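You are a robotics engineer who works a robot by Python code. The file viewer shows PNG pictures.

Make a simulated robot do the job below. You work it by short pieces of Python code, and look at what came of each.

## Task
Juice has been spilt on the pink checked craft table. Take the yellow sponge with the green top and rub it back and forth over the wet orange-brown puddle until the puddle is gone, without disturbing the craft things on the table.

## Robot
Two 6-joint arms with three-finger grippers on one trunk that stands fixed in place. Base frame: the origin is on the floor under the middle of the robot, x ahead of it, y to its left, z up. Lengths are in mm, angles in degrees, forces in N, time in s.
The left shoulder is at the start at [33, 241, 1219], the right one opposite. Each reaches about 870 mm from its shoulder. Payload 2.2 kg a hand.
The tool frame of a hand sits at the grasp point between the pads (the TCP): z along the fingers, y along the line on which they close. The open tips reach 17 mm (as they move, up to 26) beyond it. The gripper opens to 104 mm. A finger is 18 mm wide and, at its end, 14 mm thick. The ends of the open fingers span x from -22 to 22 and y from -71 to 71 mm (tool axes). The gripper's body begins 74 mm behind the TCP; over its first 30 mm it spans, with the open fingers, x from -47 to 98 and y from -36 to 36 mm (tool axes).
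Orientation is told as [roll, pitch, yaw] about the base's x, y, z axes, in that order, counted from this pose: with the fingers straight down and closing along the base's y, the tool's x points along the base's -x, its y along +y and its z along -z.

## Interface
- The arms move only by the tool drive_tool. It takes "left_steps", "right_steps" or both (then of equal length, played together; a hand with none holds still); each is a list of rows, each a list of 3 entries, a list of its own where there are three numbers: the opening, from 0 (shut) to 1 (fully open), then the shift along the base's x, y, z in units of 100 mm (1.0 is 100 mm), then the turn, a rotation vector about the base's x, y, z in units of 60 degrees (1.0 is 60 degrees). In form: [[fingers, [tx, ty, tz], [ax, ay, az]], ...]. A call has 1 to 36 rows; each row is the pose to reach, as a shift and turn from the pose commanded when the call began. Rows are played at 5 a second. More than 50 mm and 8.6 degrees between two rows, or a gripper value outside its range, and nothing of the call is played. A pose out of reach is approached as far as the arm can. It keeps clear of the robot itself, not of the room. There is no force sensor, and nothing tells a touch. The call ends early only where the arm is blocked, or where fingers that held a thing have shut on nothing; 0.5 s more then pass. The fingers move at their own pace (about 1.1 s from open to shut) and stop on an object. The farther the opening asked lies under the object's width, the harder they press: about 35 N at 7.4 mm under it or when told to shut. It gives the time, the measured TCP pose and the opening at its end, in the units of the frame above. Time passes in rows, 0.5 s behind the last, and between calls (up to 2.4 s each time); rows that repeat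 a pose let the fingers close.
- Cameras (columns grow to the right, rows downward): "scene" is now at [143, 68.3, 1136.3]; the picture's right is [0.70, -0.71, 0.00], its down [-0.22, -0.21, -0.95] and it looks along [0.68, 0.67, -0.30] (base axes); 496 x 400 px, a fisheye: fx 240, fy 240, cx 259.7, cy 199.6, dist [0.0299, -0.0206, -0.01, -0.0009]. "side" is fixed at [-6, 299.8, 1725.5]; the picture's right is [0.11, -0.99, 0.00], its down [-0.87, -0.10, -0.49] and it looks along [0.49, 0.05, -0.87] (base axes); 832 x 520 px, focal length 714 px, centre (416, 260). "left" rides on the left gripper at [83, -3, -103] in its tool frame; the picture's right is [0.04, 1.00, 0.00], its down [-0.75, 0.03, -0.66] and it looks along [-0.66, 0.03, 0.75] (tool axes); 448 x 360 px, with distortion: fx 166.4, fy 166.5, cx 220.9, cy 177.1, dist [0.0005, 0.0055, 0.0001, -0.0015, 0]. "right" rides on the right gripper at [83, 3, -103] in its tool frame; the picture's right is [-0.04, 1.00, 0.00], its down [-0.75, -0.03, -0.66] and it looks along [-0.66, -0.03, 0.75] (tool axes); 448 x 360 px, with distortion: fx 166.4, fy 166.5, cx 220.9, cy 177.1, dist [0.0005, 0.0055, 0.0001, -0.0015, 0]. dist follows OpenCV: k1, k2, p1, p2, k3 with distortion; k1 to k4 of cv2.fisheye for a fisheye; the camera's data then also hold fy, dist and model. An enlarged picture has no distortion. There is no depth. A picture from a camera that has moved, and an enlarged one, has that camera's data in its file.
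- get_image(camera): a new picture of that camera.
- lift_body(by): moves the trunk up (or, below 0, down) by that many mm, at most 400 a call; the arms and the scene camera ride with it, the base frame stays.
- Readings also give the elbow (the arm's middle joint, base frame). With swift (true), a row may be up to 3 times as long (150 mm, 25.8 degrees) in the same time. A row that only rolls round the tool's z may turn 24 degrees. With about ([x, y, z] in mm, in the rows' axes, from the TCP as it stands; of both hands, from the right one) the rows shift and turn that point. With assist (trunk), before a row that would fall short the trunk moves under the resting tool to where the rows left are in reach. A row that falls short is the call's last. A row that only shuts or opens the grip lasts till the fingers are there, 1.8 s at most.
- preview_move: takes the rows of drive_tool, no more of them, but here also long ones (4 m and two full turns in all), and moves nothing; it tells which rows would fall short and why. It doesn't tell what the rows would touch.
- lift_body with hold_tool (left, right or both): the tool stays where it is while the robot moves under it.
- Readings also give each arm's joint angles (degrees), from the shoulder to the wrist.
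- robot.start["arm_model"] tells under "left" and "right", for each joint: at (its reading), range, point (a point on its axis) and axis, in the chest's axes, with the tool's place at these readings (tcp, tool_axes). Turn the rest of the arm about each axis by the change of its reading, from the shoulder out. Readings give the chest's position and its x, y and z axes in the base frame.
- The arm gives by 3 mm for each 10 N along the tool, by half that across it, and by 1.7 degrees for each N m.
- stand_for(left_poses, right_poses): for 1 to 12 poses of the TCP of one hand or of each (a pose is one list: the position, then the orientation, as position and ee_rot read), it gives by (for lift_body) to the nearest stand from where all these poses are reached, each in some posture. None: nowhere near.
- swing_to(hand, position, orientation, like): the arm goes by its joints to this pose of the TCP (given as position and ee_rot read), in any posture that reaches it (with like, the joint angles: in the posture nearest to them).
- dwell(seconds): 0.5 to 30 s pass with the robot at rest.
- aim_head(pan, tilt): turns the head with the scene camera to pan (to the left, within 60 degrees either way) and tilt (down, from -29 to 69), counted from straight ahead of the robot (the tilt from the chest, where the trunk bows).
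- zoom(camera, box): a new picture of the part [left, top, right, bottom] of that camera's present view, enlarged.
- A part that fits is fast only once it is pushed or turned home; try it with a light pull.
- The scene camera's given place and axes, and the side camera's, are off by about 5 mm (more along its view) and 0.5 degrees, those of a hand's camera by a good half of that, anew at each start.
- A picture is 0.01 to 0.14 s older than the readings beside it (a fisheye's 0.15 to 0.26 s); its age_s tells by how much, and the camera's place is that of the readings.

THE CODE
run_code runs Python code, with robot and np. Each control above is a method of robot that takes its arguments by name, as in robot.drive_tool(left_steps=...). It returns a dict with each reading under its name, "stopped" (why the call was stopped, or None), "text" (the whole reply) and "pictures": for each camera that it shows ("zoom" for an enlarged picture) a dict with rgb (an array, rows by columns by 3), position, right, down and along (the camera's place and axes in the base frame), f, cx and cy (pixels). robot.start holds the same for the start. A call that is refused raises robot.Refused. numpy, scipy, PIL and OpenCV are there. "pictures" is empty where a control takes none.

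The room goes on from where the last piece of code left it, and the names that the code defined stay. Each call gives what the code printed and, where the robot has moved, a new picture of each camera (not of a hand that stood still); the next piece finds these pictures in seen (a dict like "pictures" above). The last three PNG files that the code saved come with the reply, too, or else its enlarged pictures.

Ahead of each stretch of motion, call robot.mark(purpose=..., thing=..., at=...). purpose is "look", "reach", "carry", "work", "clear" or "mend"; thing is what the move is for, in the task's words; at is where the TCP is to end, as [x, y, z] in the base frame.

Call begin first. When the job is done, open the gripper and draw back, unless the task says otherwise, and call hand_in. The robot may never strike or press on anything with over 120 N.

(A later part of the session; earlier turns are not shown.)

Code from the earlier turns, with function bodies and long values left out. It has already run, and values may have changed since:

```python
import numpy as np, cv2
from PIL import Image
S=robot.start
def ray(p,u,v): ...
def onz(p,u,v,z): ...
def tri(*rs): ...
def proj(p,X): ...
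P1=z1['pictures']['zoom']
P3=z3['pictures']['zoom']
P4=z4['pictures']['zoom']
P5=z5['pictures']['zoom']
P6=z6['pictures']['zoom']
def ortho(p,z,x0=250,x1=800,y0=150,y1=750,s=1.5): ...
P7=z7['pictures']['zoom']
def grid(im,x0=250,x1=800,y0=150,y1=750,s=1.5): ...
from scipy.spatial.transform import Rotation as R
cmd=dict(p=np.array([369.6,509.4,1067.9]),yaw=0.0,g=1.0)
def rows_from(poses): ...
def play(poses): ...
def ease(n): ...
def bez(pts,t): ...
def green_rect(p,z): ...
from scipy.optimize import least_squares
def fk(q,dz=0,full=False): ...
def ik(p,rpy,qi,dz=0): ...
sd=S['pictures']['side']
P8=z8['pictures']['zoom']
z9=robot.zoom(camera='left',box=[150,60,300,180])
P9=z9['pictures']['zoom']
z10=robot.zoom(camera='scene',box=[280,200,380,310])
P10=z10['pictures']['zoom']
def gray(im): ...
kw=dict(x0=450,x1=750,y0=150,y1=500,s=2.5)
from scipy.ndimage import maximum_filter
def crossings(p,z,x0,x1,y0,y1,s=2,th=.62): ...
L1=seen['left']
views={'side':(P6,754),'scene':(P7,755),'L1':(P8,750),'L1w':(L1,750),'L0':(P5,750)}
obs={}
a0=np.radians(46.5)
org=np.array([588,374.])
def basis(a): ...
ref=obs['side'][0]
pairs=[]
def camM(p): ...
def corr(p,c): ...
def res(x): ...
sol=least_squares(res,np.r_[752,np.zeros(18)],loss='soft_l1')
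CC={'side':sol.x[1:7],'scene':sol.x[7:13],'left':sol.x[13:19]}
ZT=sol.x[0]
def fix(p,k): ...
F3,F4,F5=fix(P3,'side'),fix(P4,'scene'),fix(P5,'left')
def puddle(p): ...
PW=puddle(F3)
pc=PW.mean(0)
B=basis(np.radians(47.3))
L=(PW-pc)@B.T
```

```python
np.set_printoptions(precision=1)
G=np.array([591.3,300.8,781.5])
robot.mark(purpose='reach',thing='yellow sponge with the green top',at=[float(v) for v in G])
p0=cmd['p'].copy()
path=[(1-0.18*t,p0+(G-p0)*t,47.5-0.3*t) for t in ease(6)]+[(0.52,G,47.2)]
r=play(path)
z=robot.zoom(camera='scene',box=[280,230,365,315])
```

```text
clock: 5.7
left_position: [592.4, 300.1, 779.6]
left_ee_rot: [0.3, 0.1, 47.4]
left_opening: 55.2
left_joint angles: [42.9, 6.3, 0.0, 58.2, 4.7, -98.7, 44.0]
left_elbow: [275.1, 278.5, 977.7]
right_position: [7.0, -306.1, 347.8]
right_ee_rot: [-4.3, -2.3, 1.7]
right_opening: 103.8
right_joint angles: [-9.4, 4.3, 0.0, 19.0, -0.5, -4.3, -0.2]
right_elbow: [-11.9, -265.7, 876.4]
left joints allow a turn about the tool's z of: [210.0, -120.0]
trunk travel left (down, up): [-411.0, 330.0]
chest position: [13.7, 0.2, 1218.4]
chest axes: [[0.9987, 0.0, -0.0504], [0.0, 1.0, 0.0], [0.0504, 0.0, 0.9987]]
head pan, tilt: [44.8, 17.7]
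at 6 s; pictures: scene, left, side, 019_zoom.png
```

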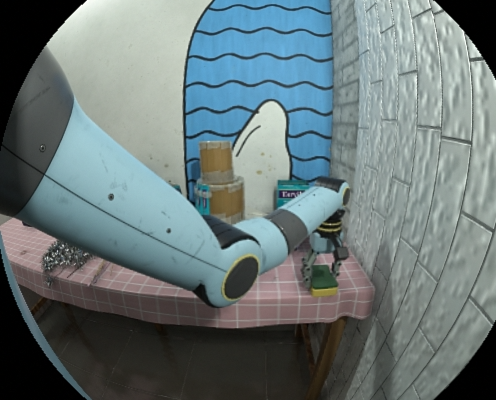

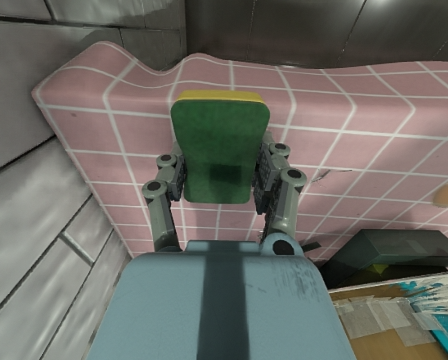

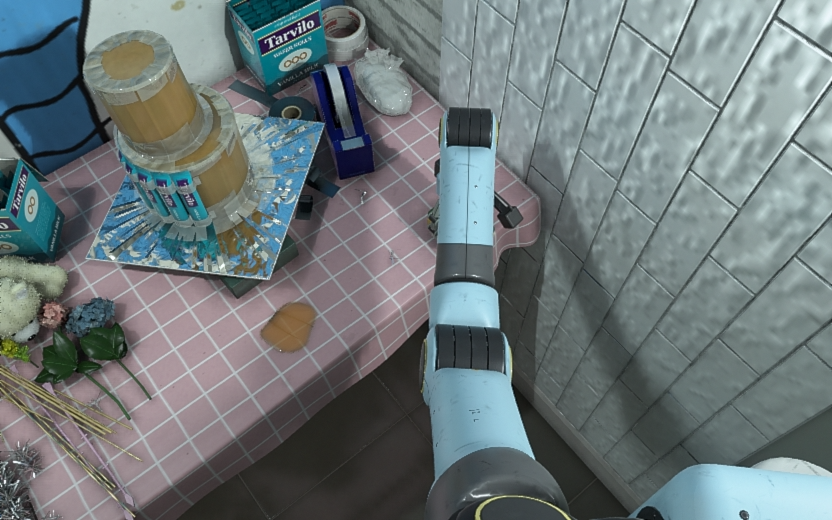

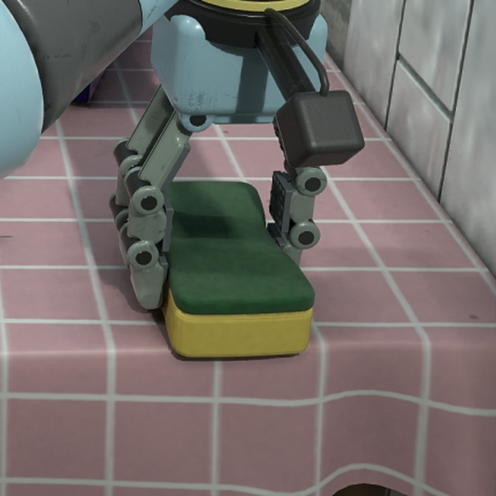

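```python
Pg=fix(z['pictures']['zoom'],'scene');Lg=seen['left']
V=np.array([np.cos(np.radians(47.2)),np.sin(np.radians(47.2)),0]);U=np.array([-V[1],V[0],0]);Z=np.array([0,0,1.])
tcp=np.array(r['left_position'])
def onv(p,u,v,off):
    o,d=ray(p,u,v);return o+d*((tcp+V*off-o)@V)/(d@V)
print('tip',onv(Pg,150,309,-21),'sponge front bottom',onv(Pg,240,356,-47),'front top',onv(Pg,240,305,-46))
PC=np.array([pc[0],pc[1],0])
for n,X in [('boxL',[436.7,624.6,0]),('boxR',[524.3,546.6,0]),('board',[443.4,564.5,0]),('tinsel',[534.6,400,0]),('edge',onz(F3,570,385,ZT)),('stem',onz(fix(sd,'side'),150,399,ZT))]:
    print(n,round((X-PC)@U),round((X-PC)@V))
start=PC-2*V-45*U+Z*795
p0=cmd['p'].copy()
carry=[(0.46,bez([p0,p0+Z*70,(p0+start)/2+Z*35-15*V,start+Z*45,start],t),47.2) for t in ease(14)]
for c in carry: print(c[1])
print(robot.preview_move(left_steps=rows_from(carry+[(0.46,PC-2*V-50*U+Z*777,47.2),(0.46,PC-2*V+50*U+Z*777,47.2)]))['text'])
```

```text
tip [552.3 308.6 756.3] sponge front bottom [560.9 265.2 750.7] front top [559.9 267.5 778. ]
boxL 34 89
boxR -83 92
board -12 50
tinsel -191 -9
edge -43 -83
stem 214 39
[591.2 300.9 785.5]
[589.7 302.4 795.3]
[584.5 307.9 807.2]
[573.5 319.9 817.9]
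[556.1 339.7 825.4]
[533.4 366.7 829.3]
[508.1 398.3 830.1]
[483.5 430.6 828.5]
[462.5 459.4 824.8]
[447.2 481.5 819.1]
[438.  495.4 811.7]
[433.8 502.  803.9]
[432.6 503.8 797.5]
[432.5 504.  795. ]
every row is in reach
at 6 s; pictures: scene, side
```

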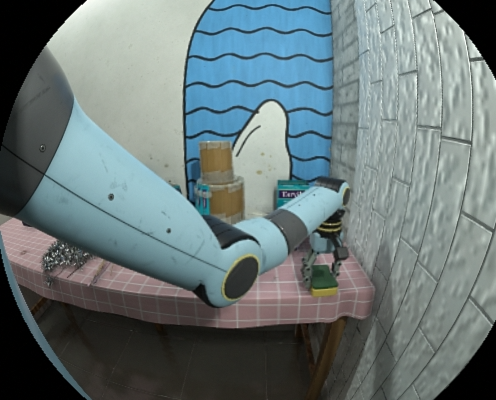

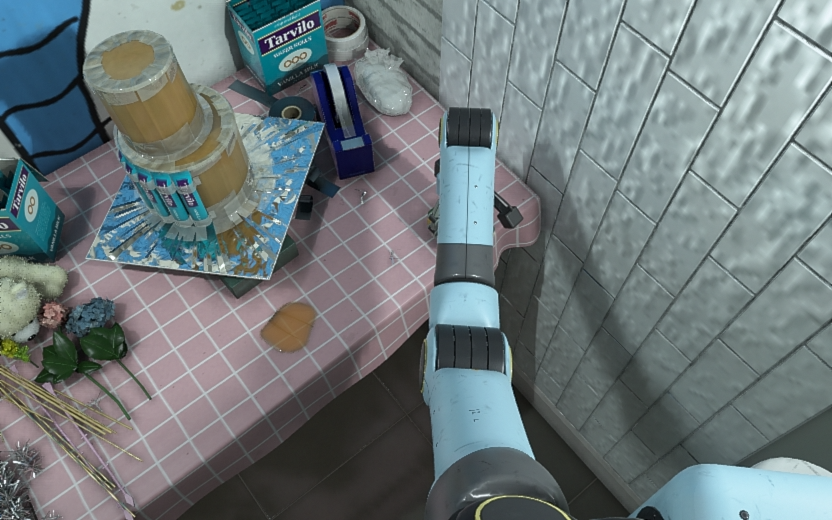

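```python
start=PC-3*V-55*U+Z*792
robot.mark(purpose='carry',thing='yellow sponge with the green top',at=[float(v) for v in start])
p0=cmd['p'].copy()
carry=[(0.47,bez([p0,p0+Z*70,(p0+start)/2+Z*35-15*V,start+Z*40-10*V,start],t),47.2) for t in ease(14)]
r=play(carry)
z=robot.zoom(camera='scene',box=[170,215,290,315])
```

```text
clock: 9.0
left_position: [438.3, 497.4, 791.3]
left_ee_rot: [0.3, 0.1, 47.4]
left_opening: 50.6
left_joint angles: [16.6, 40.0, 0.0, 85.6, 39.3, -100.6, 44.4]
left_elbow: [124.8, 463.2, 969.1]
right_position: [7.0, -306.0, 347.8]
right_ee_rot: [-4.3, -2.3, 1.7]
right_opening: 103.8
right_joint angles: [-9.4, 4.3, 0.0, 19.0, -0.5, -4.3, -0.2]
right_elbow: [-11.9, -265.7, 876.4]
left joints allow a turn about the tool's z of: [210.0, -120.0]
trunk travel left (down, up): [-411.0, 330.0]
chest position: [13.7, 0.3, 1218.4]
chest axes: [[0.9987, 0.0, -0.0504], [0.0, 1.0, -0.0001], [0.0504, 0.0001, 0.9987]]
head pan, tilt: [44.8, 17.7]
at 9 s; pictures: scene, left, side, 024_zoom.png
```

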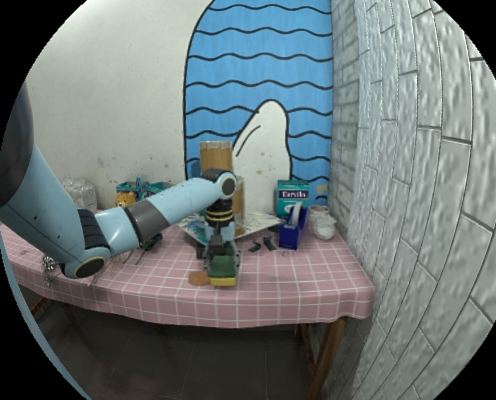

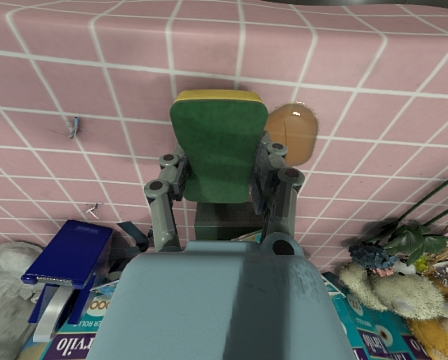

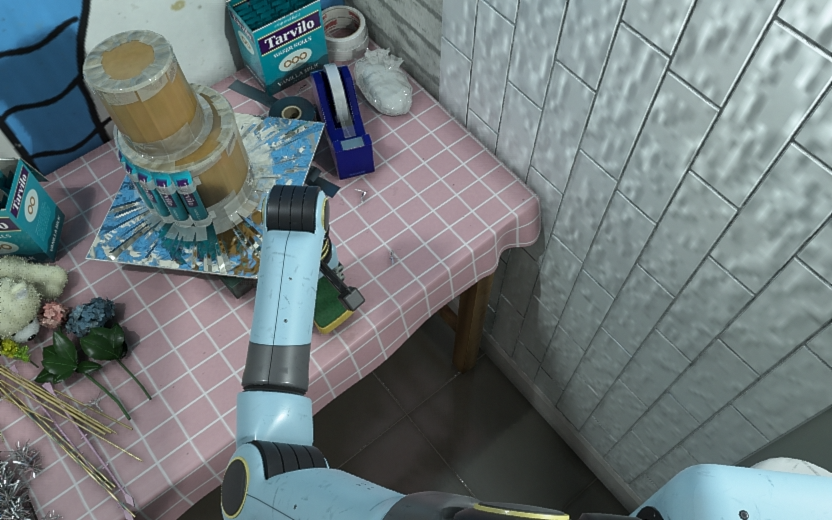

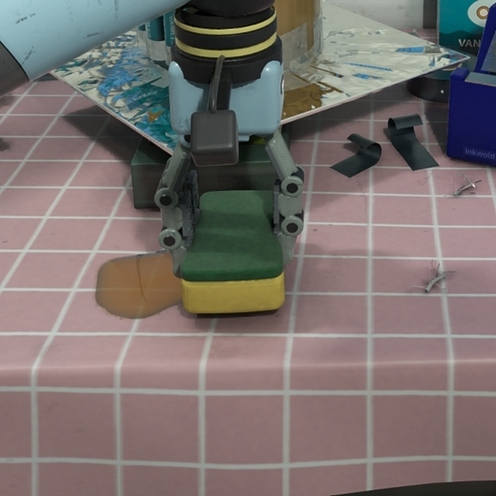

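```python
zw=777.7
def W(u,v=-3,z=None): return PC+v*V+u*U+Z*(zw if z is None else z)
def stroke(u0,u1,v0=-3,v1=-3,n=6,g=0.47):
    s=(1-np.cos(np.pi*np.arange(1,n+1)/n))/2
    return [(g,W(u0+(u1-u0)*t,v0+(v1-v0)*t),47.2) for t in s]
robot.mark(purpose='work',thing='wet orange-brown puddle',at=[float(v) for v in W(-55)])
path=[(0.47,W(-55,z=786),47.2),(0.47,W(-55,z=780),47.2),(0.47,W(-55),47.2)]
for k in range(2): path+=stroke(-55,52)+stroke(52,-55)
r=play(path)
z=robot.zoom(camera='scene',box=[170,215,290,315])
zl=robot.zoom(camera='left',box=[150,50,380,230])
```

```text
clock: 14.6
left_position: [436.0, 496.9, 778.2]
left_ee_rot: [0.3, -0.2, 47.3]
left_opening: 50.6
left_joint angles: [15.9, 39.1, 0.0, 84.6, 38.1, -98.9, 43.8]
left_elbow: [124.7, 458.0, 965.7]
right_position: [7.0, -306.2, 347.8]
right_ee_rot: [-4.3, -2.3, 1.7]
right_opening: 103.8
right_joint angles: [-9.4, 4.3, 0.0, 19.0, -0.5, -4.3, -0.2]
right_elbow: [-11.9, -265.7, 876.4]
left joints allow a turn about the tool's z of: [210.0, -120.0]
trunk travel left (down, up): [-411.0, 330.0]
chest position: [13.4, 0.1, 1218.4]
chest axes: [[0.9987, 0.0001, -0.0501], [-0.0001, 1.0, 0.0001], [0.0501, -0.0001, 0.9987]]
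head pan, tilt: [44.8, 17.7]
at 15 s; pictures: scene, left, side, 027_zoom.png, 028_zoom.png
```

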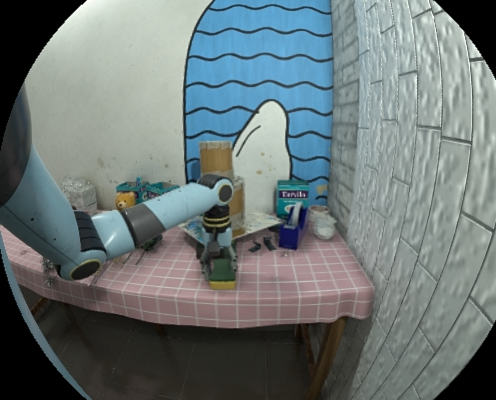

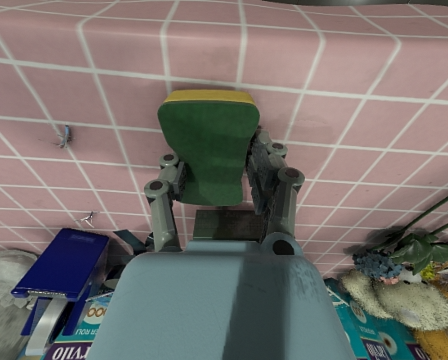

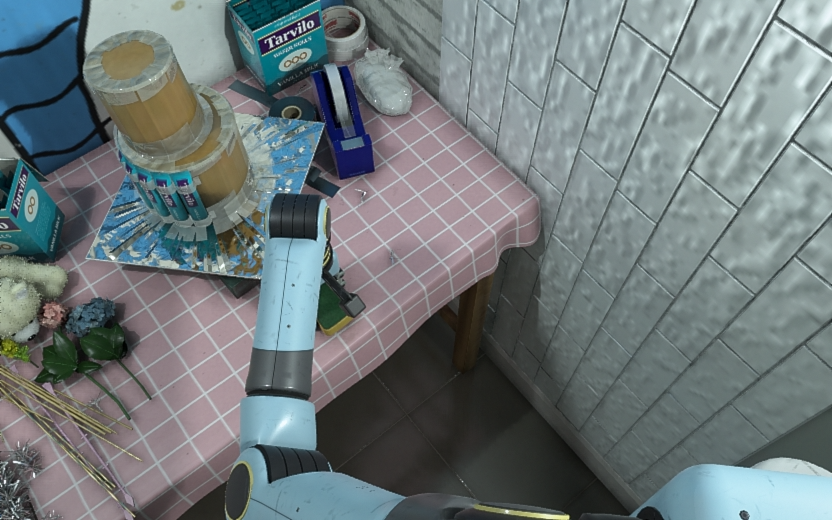

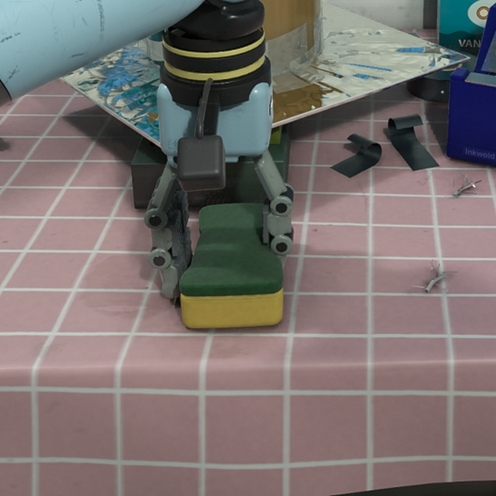

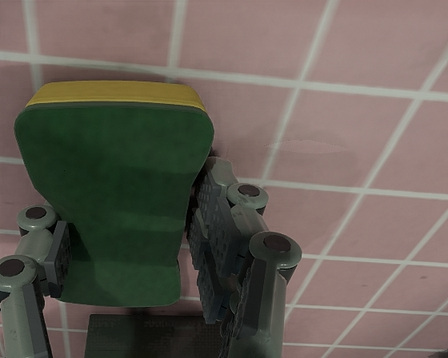

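```python
za=robot.zoom(camera='left',box=[255,95,355,185])
zb=robot.zoom(camera='scene',box=[178,245,243,300])
zc=robot.zoom(camera='left',box=[135,75,315,225])
```

```text
at 15 s; pictures: 030_zoom.png, 031_zoom.png, 032_zoom.png
```

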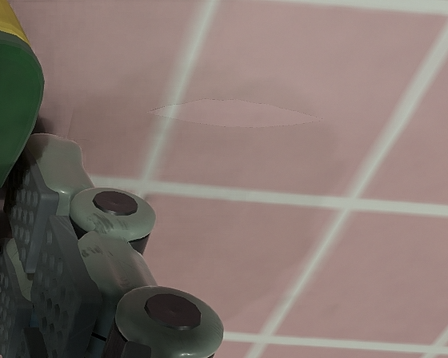

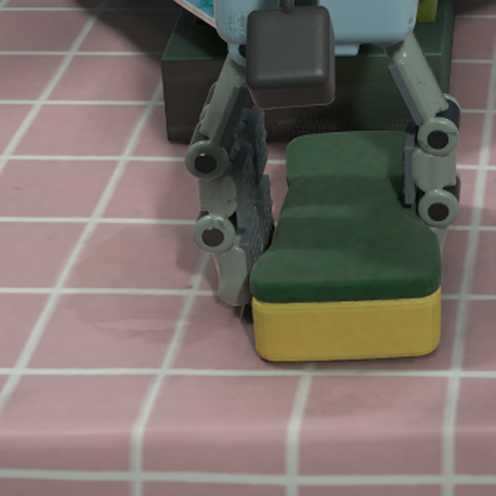

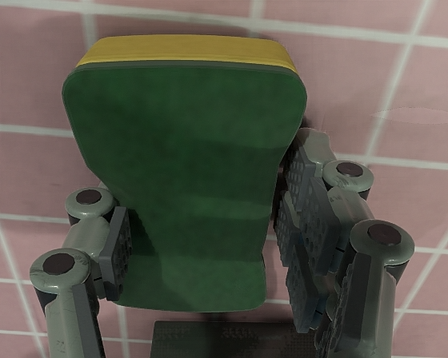

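```python
Pa=fix(za['pictures']['zoom'],'left')
for uv in [(150,113),(320,120),(230,98),(230,127)]:
    X=onz(Pa,*uv,ZT);print(round((X-PC)@U),round((X-PC)@V))
robot.mark(purpose='work',thing='wet orange-brown puddle',at=[float(v) for v in W(-62)])
path=stroke(-55,55,-3,-14)+stroke(55,-55,-14,-14)+stroke(-55,55,-14,-3)+stroke(55,-62,-3,-3)
r=play(path)
za=robot.zoom(camera='left',box=[255,85,375,185])
zb=robot.zoom(camera='scene',box=[178,245,243,300])
zc=robot.zoom(camera='left',box=[135,75,315,225])
```

```text
-2 -29
35 -29
14 -32
16 -26
clock: 19.9
left_position: [442.6, 491.5, 778.3]
left_ee_rot: [0.2, -0.2, 47.3]
left_opening: 50.6
left_joint angles: [17.1, 37.8, 0.0, 83.8, 36.7, -99.4, 43.5]
left_elbow: [126.0, 451.9, 961.3]
right_position: [6.9, -306.2, 347.8]
right_ee_rot: [-4.3, -2.3, 1.7]
right_opening: 103.8
right_joint angles: [-9.4, 4.3, 0.0, 19.0, -0.5, -4.3, -0.2]
right_elbow: [-11.9, -265.7, 876.4]
left joints allow a turn about the tool's z of: [210.0, -120.0]
trunk travel left (down, up): [-411.0, 330.0]
chest position: [13.3, 0.1, 1218.4]
chest axes: [[0.9987, 0.0, -0.0501], [0.0, 1.0, 0.0001], [0.0501, -0.0001, 0.9987]]
head pan, tilt: [44.8, 17.7]
at 20 s; pictures: scene, left, side, 034_zoom.png, 035_zoom.png, 036_zoom.png
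```

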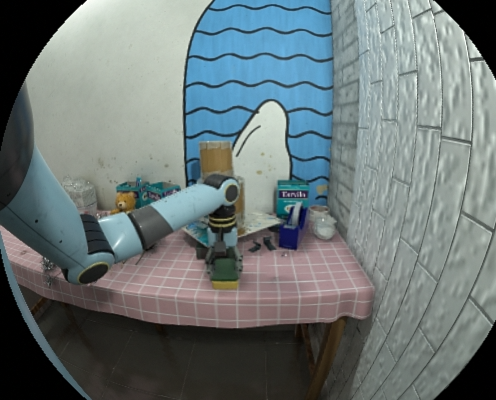

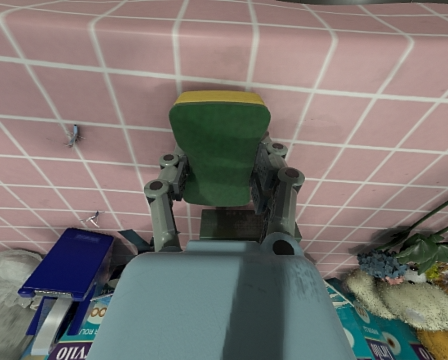

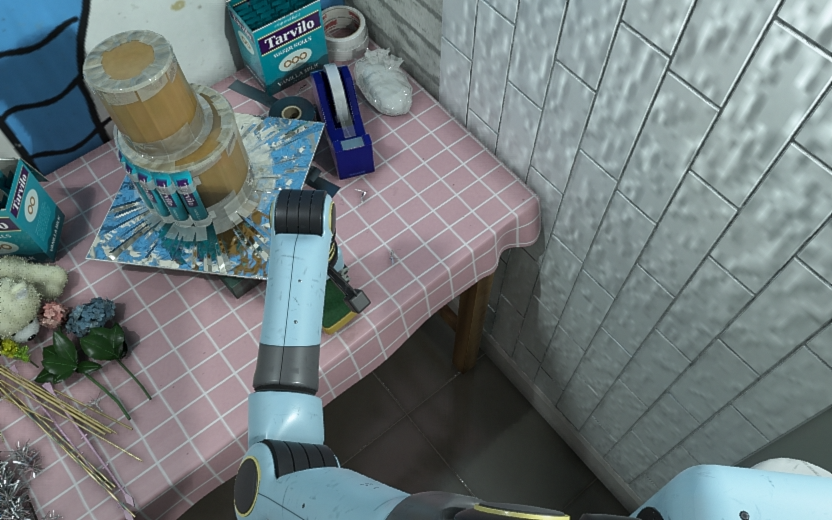

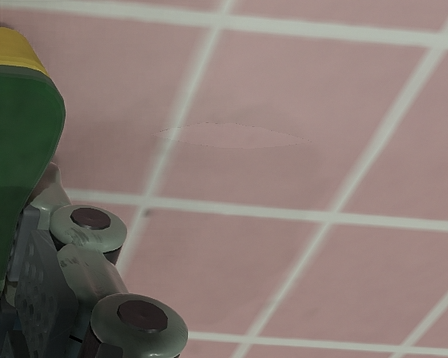

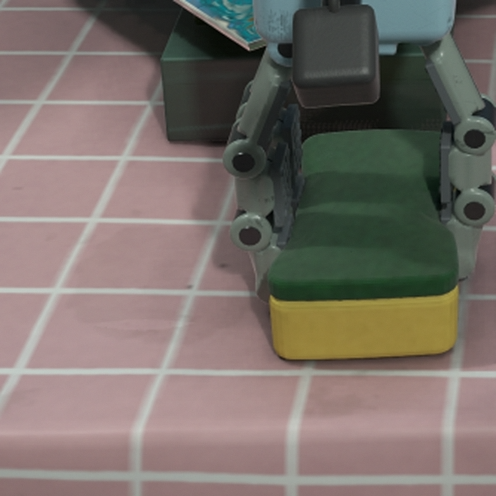

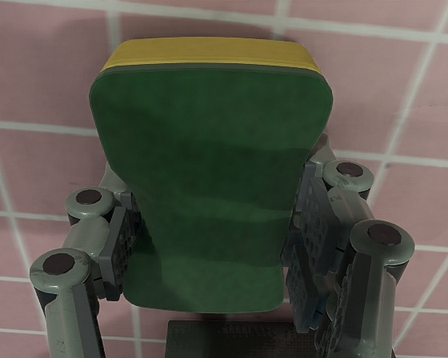

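```python
import os,glob
print(sorted(glob.glob('*.png')))
Pa2=fix(za['pictures']['zoom'],'left');Pb2=fix(zb['pictures']['zoom'],'scene')
Pb1=dict(Pb2);Pb1['rgb']=np.array(Image.open('031_zoom.png').convert('RGB'))
def omap(p,s=3):
    us=np.arange(80,-60,-1/s);vs=np.arange(60,-60,-1/s)
    VV,UU=np.meshgrid(vs,us,indexing='ij')
    X=PC+ZT*Z+VV.reshape(-1,1)*V+UU.reshape(-1,1)*U
    uv=proj(p,X).reshape(*VV.shape,2).astype(np.float32)
    return cv2.remap(np.ascontiguousarray(p['rgb']),uv[...,0],uv[...,1],cv2.INTER_LINEAR)
def st(im,k=6):
    im=cv2.GaussianBlur(im.astype(np.float32),(0,0),1.2);m=np.median(im[200:330,20:220].reshape(-1,3),0)
    return np.clip((im-m)*k+128,0,255).astype(np.uint8)
ms=[omap(p) for p in (F4,Pb1,Pb2,F5,Pa,Pa2)]
Image.fromarray(np.vstack([np.hstack([ms[0],st(ms[1]),st(ms[2])]),np.hstack([ms[3],st(ms[4]),st(ms[5])])])).save('a.png')
for m in ms:
    print(m[235:250,170:210].mean((0,1)),m[263:270,180:210].mean((0,1)),m[310:325,150:210].mean((0,1)))
```

```text
['a.png', 'b.png', 'c.png']
Traceback (most recent call last):
  File "code17", line 5, in <module>
    Pb1=dict(Pb2);Pb1['rgb']=np.array(Image.open('031_zoom.png').convert('RGB'))
                                      ~~~~~~~~~~^^^^^^^^^^^^^^^^
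FileNotFoundError: [Errno 2] No such file or directory: '031_zoom.png'
at 20 s; pictures: none, as the robot has not moved
```

```python
Pb1=fix(z['pictures']['zoom'],'scene')
def omap(p,s=3):
    us=np.arange(80,-60,-1/s);vs=np.arange(60,-60,-1/s)
    VV,UU=np.meshgrid(vs,us,indexing='ij')
    X=PC+ZT*Z+VV.reshape(-1,1)*V+UU.reshape(-1,1)*U
    uv=proj(p,X).reshape(*VV.shape,2).astype(np.float32)
    return cv2.remap(np.ascontiguousarray(p['rgb']),uv[...,0],uv[...,1],cv2.INTER_LINEAR)
def st(im,k=6):
    im=cv2.GaussianBlur(im.astype(np.float32),(0,0),1.2);m=np.median(im[200:330,70:220].reshape(-1,3),0)
    return np.clip((im-m)*k+128,0,255).astype(np.uint8)
ms=[omap(p) for p in (F4,Pb1,Pb2,F5,Pa,Pa2)]
Image.fromarray(np.vstack([np.hstack([ms[0],st(ms[1]),st(ms[2])]),np.hstack([ms[3],st(ms[4]),st(ms[5])])])).save('a.png')
for m in ms:
    print(m[235:250,170:210].mean((0,1)),m[263:270,180:210].mean((0,1)),m[310:325,150:210].mean((0,1)))
```

```text
[137.  104.1  72. ] [133.4 103.4  75.7] [176.6 150.1 151.4]
[153.2 127.  125.7] [163.9 138.1 138.3] [172.5 145.9 146.4]
[162.1 135.8 136.1] [170.6 143.6 144.8] [174.8 148.1 149. ]
[131.   95.1  59.7] [130.1  96.   64. ] [173.  145.  142.1]
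[150.7 127.4 122.2] [162.2 138.  134.1] [169.5 146.1 141.6]
[152.1 129.  124.5] [157.7 134.4 130.1] [165.9 142.9 138.6]
at 20 s; pictures: a.png
```

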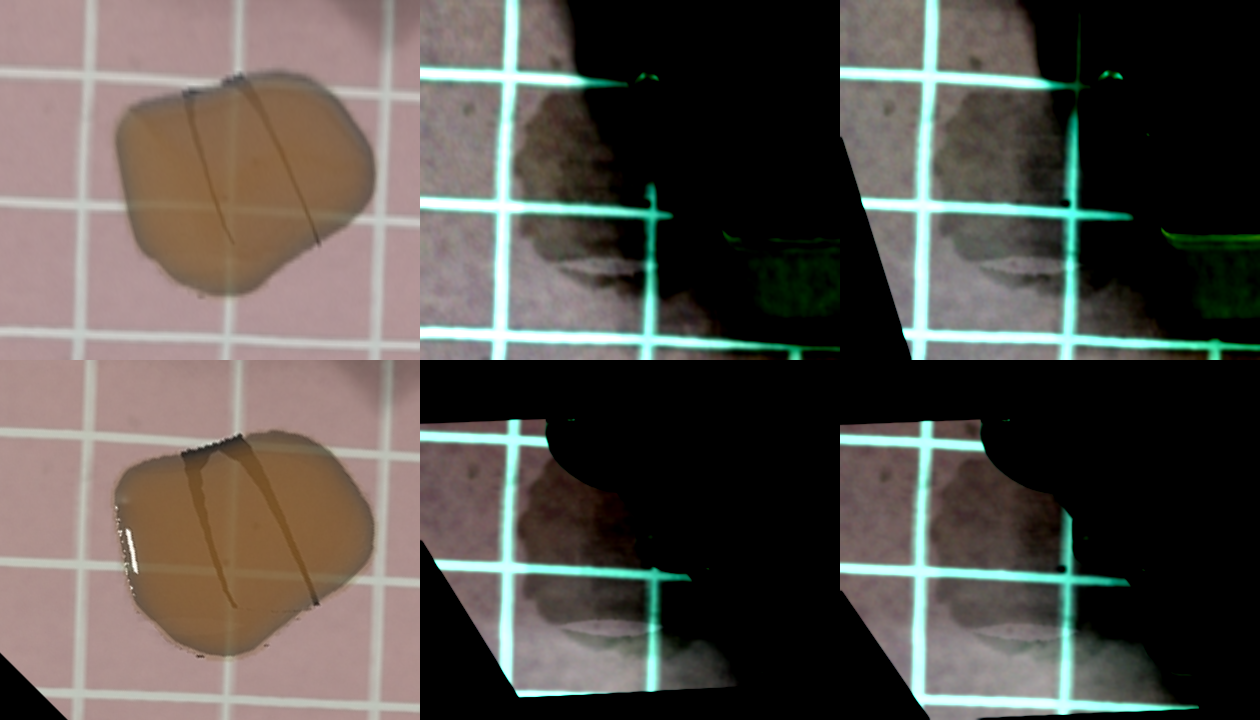

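```python
end=np.array([591.3,300.8,780.7])+5*V
robot.mark(purpose='carry',thing='yellow sponge with the green top',at=[float(v) for v in end])
p0=cmd['p'].copy()
carry=[(0.47,bez([p0,p0+Z*55-8*V,(p0+end)/2+Z*45-15*V,end+Z*65,end],t),47.2) for t in ease(15)]
r=play(carry)
za=robot.zoom(camera='side',box=[200,230,400,390])
zb=robot.zoom(camera='scene',box=[160,215,290,320])
m1=omap(fix(za['pictures']['zoom'],'side'));m2=omap(fix(zb['pictures']['zoom'],'scene'))
Image.fromarray(za['pictures']['zoom']['rgb']).save('a.png');Image.fromarray(zb['pictures']['zoom']['rgb']).save('b.png')
Image.fromarray(np.vstack([np.hstack([omap(F3),m1,st(m1)]),np.hstack([omap(F4),m2,st(m2)])])).save('c.png')
```

```text
clock: 23.2
left_position: [595.8, 305.9, 781.1]
left_ee_rot: [0.0, -0.2, 47.4]
left_opening: 50.6
left_joint angles: [43.3, 6.8, 0.0, 57.5, 5.1, -98.0, 43.6]
left_elbow: [278.2, 283.6, 980.4]
right_position: [7.0, -306.0, 347.8]
right_ee_rot: [-4.3, -2.3, 1.7]
right_opening: 103.8
right_joint angles: [-9.4, 4.3, 0.0, 19.0, -0.5, -4.3, -0.2]
right_elbow: [-11.9, -265.7, 876.4]
left joints allow a turn about the tool's z of: [210.0, -120.0]
trunk travel left (down, up): [-411.0, 330.0]
chest position: [13.6, 0.2, 1218.4]
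chest axes: [[0.9987, -0.0001, -0.0504], [0.0001, 1.0, 0.0], [0.0504, 0.0, 0.9987]]
head pan, tilt: [44.8, 17.7]
at 23 s; pictures: scene, left, side, a.png, b.png, c.png
```

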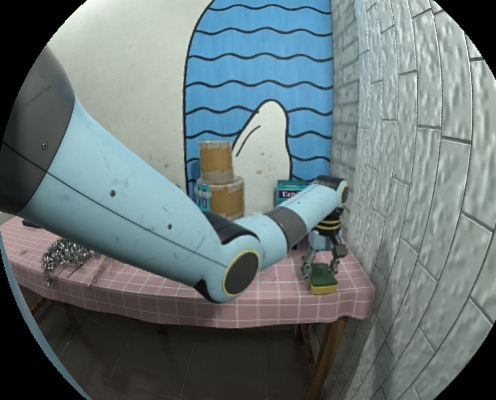

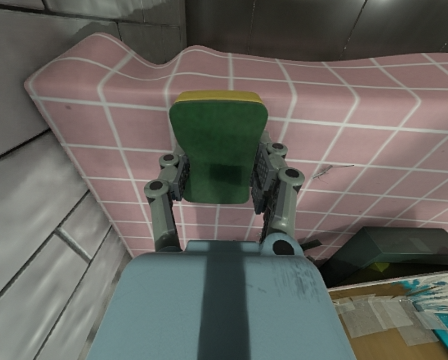

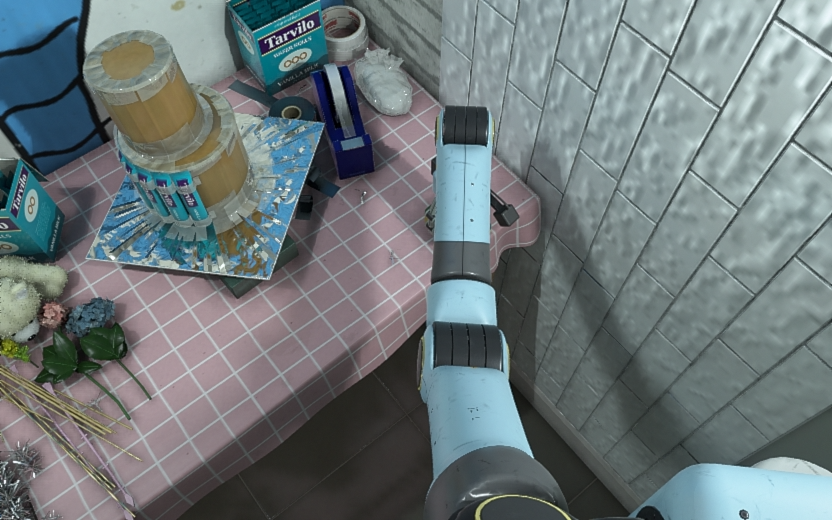

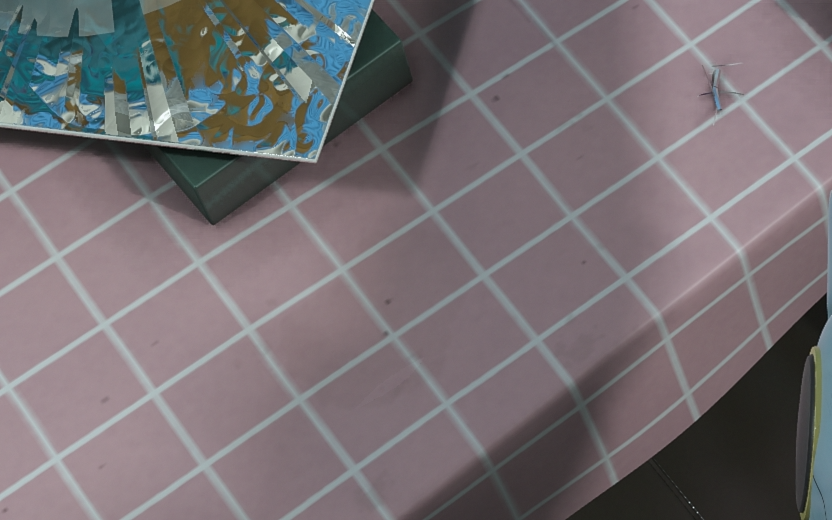

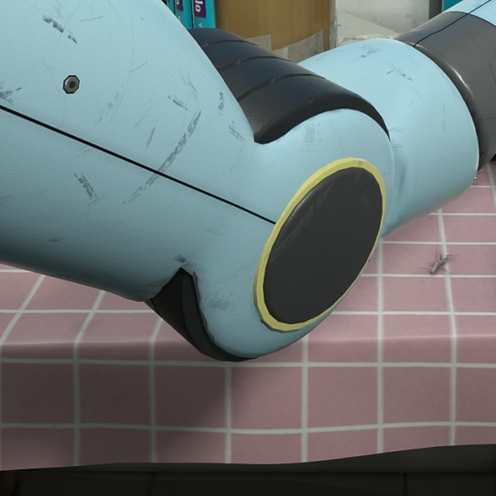

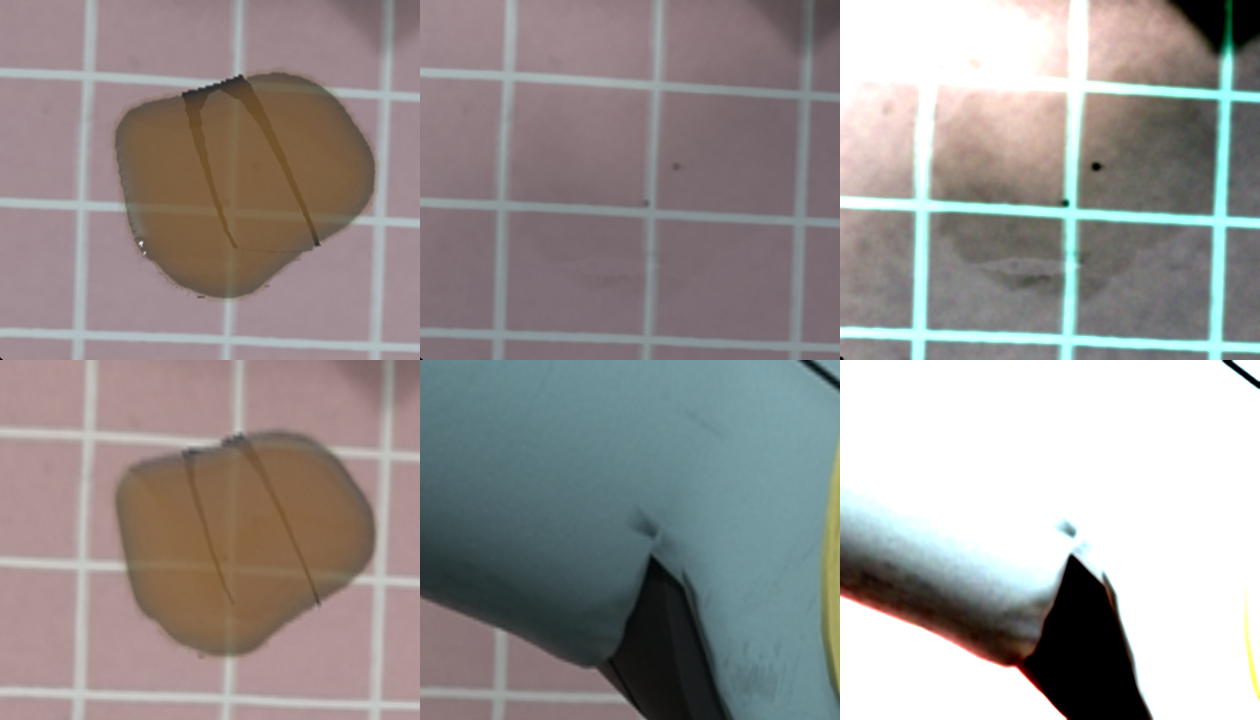

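```python
D=np.array([0,0,130.])
rows=[[0.85,[0,0,0],[0,0,0]]]+[[float(min(1,0.88+0.5*t)),[float(v) for v in D*t/100],[0,float(-12*t*t/60),0]] for t in ease(8)]
pv=robot.preview_move(left_steps=rows)['text'];print(pv)
if 'every row is in reach' in pv:
    robot.mark(purpose='clear',thing='yellow sponge with the green top',at=[float(v) for v in cmd['p']+D])
    r=robot.drive_tool(left_steps=rows);print(r['text'])
    zs=robot.zoom(camera='scene',box=[285,245,355,315])
    now=robot.get_image(camera='side')['pictures']['side']['rgb']
    Image.fromarray(zs['pictures']['zoom']['rgb']).save('a.png')
    Image.fromarray(np.clip(3*np.abs(now.astype(int)-sd['rgb']),0,255).astype(np.uint8)).save('b.png')
```

```text
every row is in reach
clock: 25.9
left_position: [596.8, 304.7, 910.4]
left_ee_rot: [-8.8, -7.8, 48.0]
left_opening: 104.2
left_joint angles: [41.7, 9.0, 0.0, 83.6, 8.7, -110.7, 46.3]
left_elbow: [269.3, 293.1, 974.2]
right_position: [7.0, -306.1, 347.8]
right_ee_rot: [-4.3, -2.3, 1.7]
right_opening: 103.8
right_joint angles: [-9.4, 4.3, 0.0, 19.0, -0.5, -4.3, -0.2]
right_elbow: [-11.9, -265.7, 876.4]
left joints allow a turn about the tool's z of: [210.0, -120.0]
trunk travel left (down, up): [-411.0, 330.0]
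chest position: [13.8, 0.3, 1218.3]
chest axes: [[0.9987, 0.0, -0.0505], [0.0, 1.0, -0.0001], [0.0505, 0.0001, 0.9987]]
head pan, tilt: [44.8, 17.7]
at 26 s; pictures: scene, left, side, a.png, b.png
```

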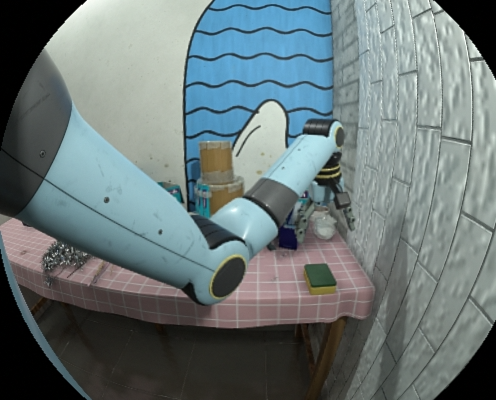

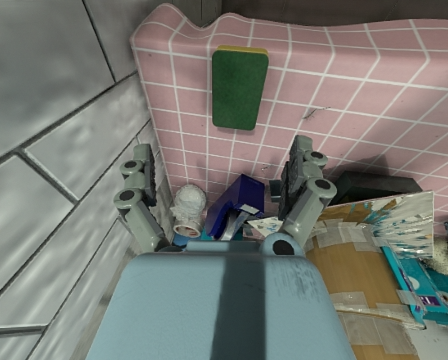

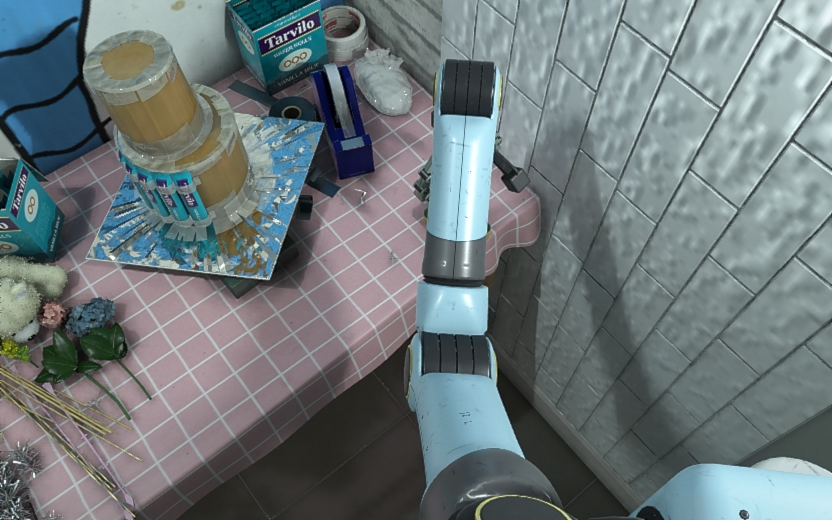

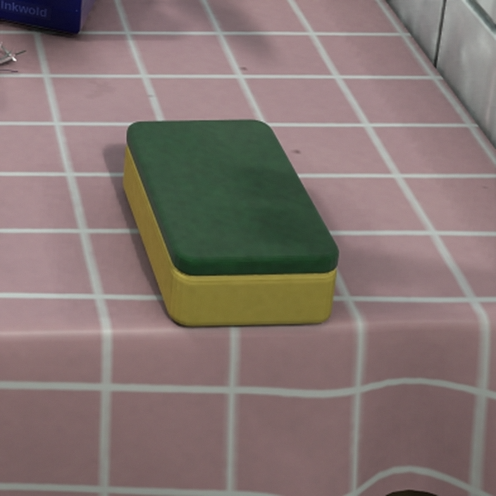

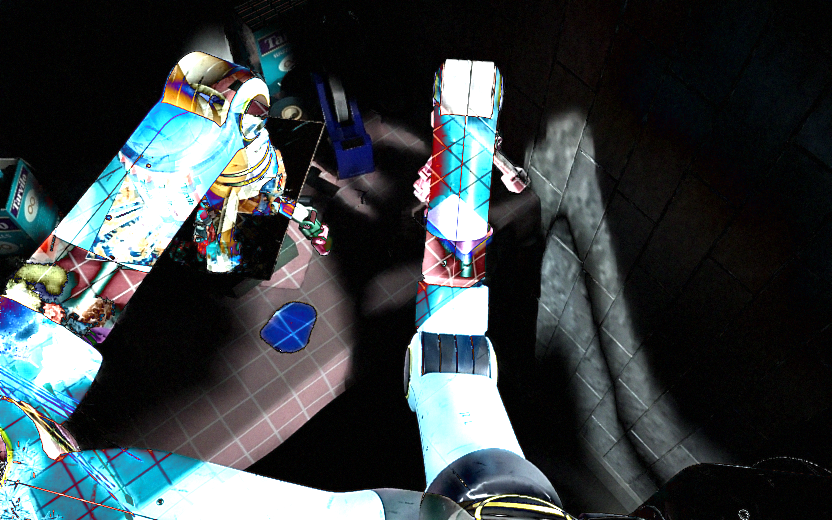

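Request:
hand_in()

```text
Handed in.
```

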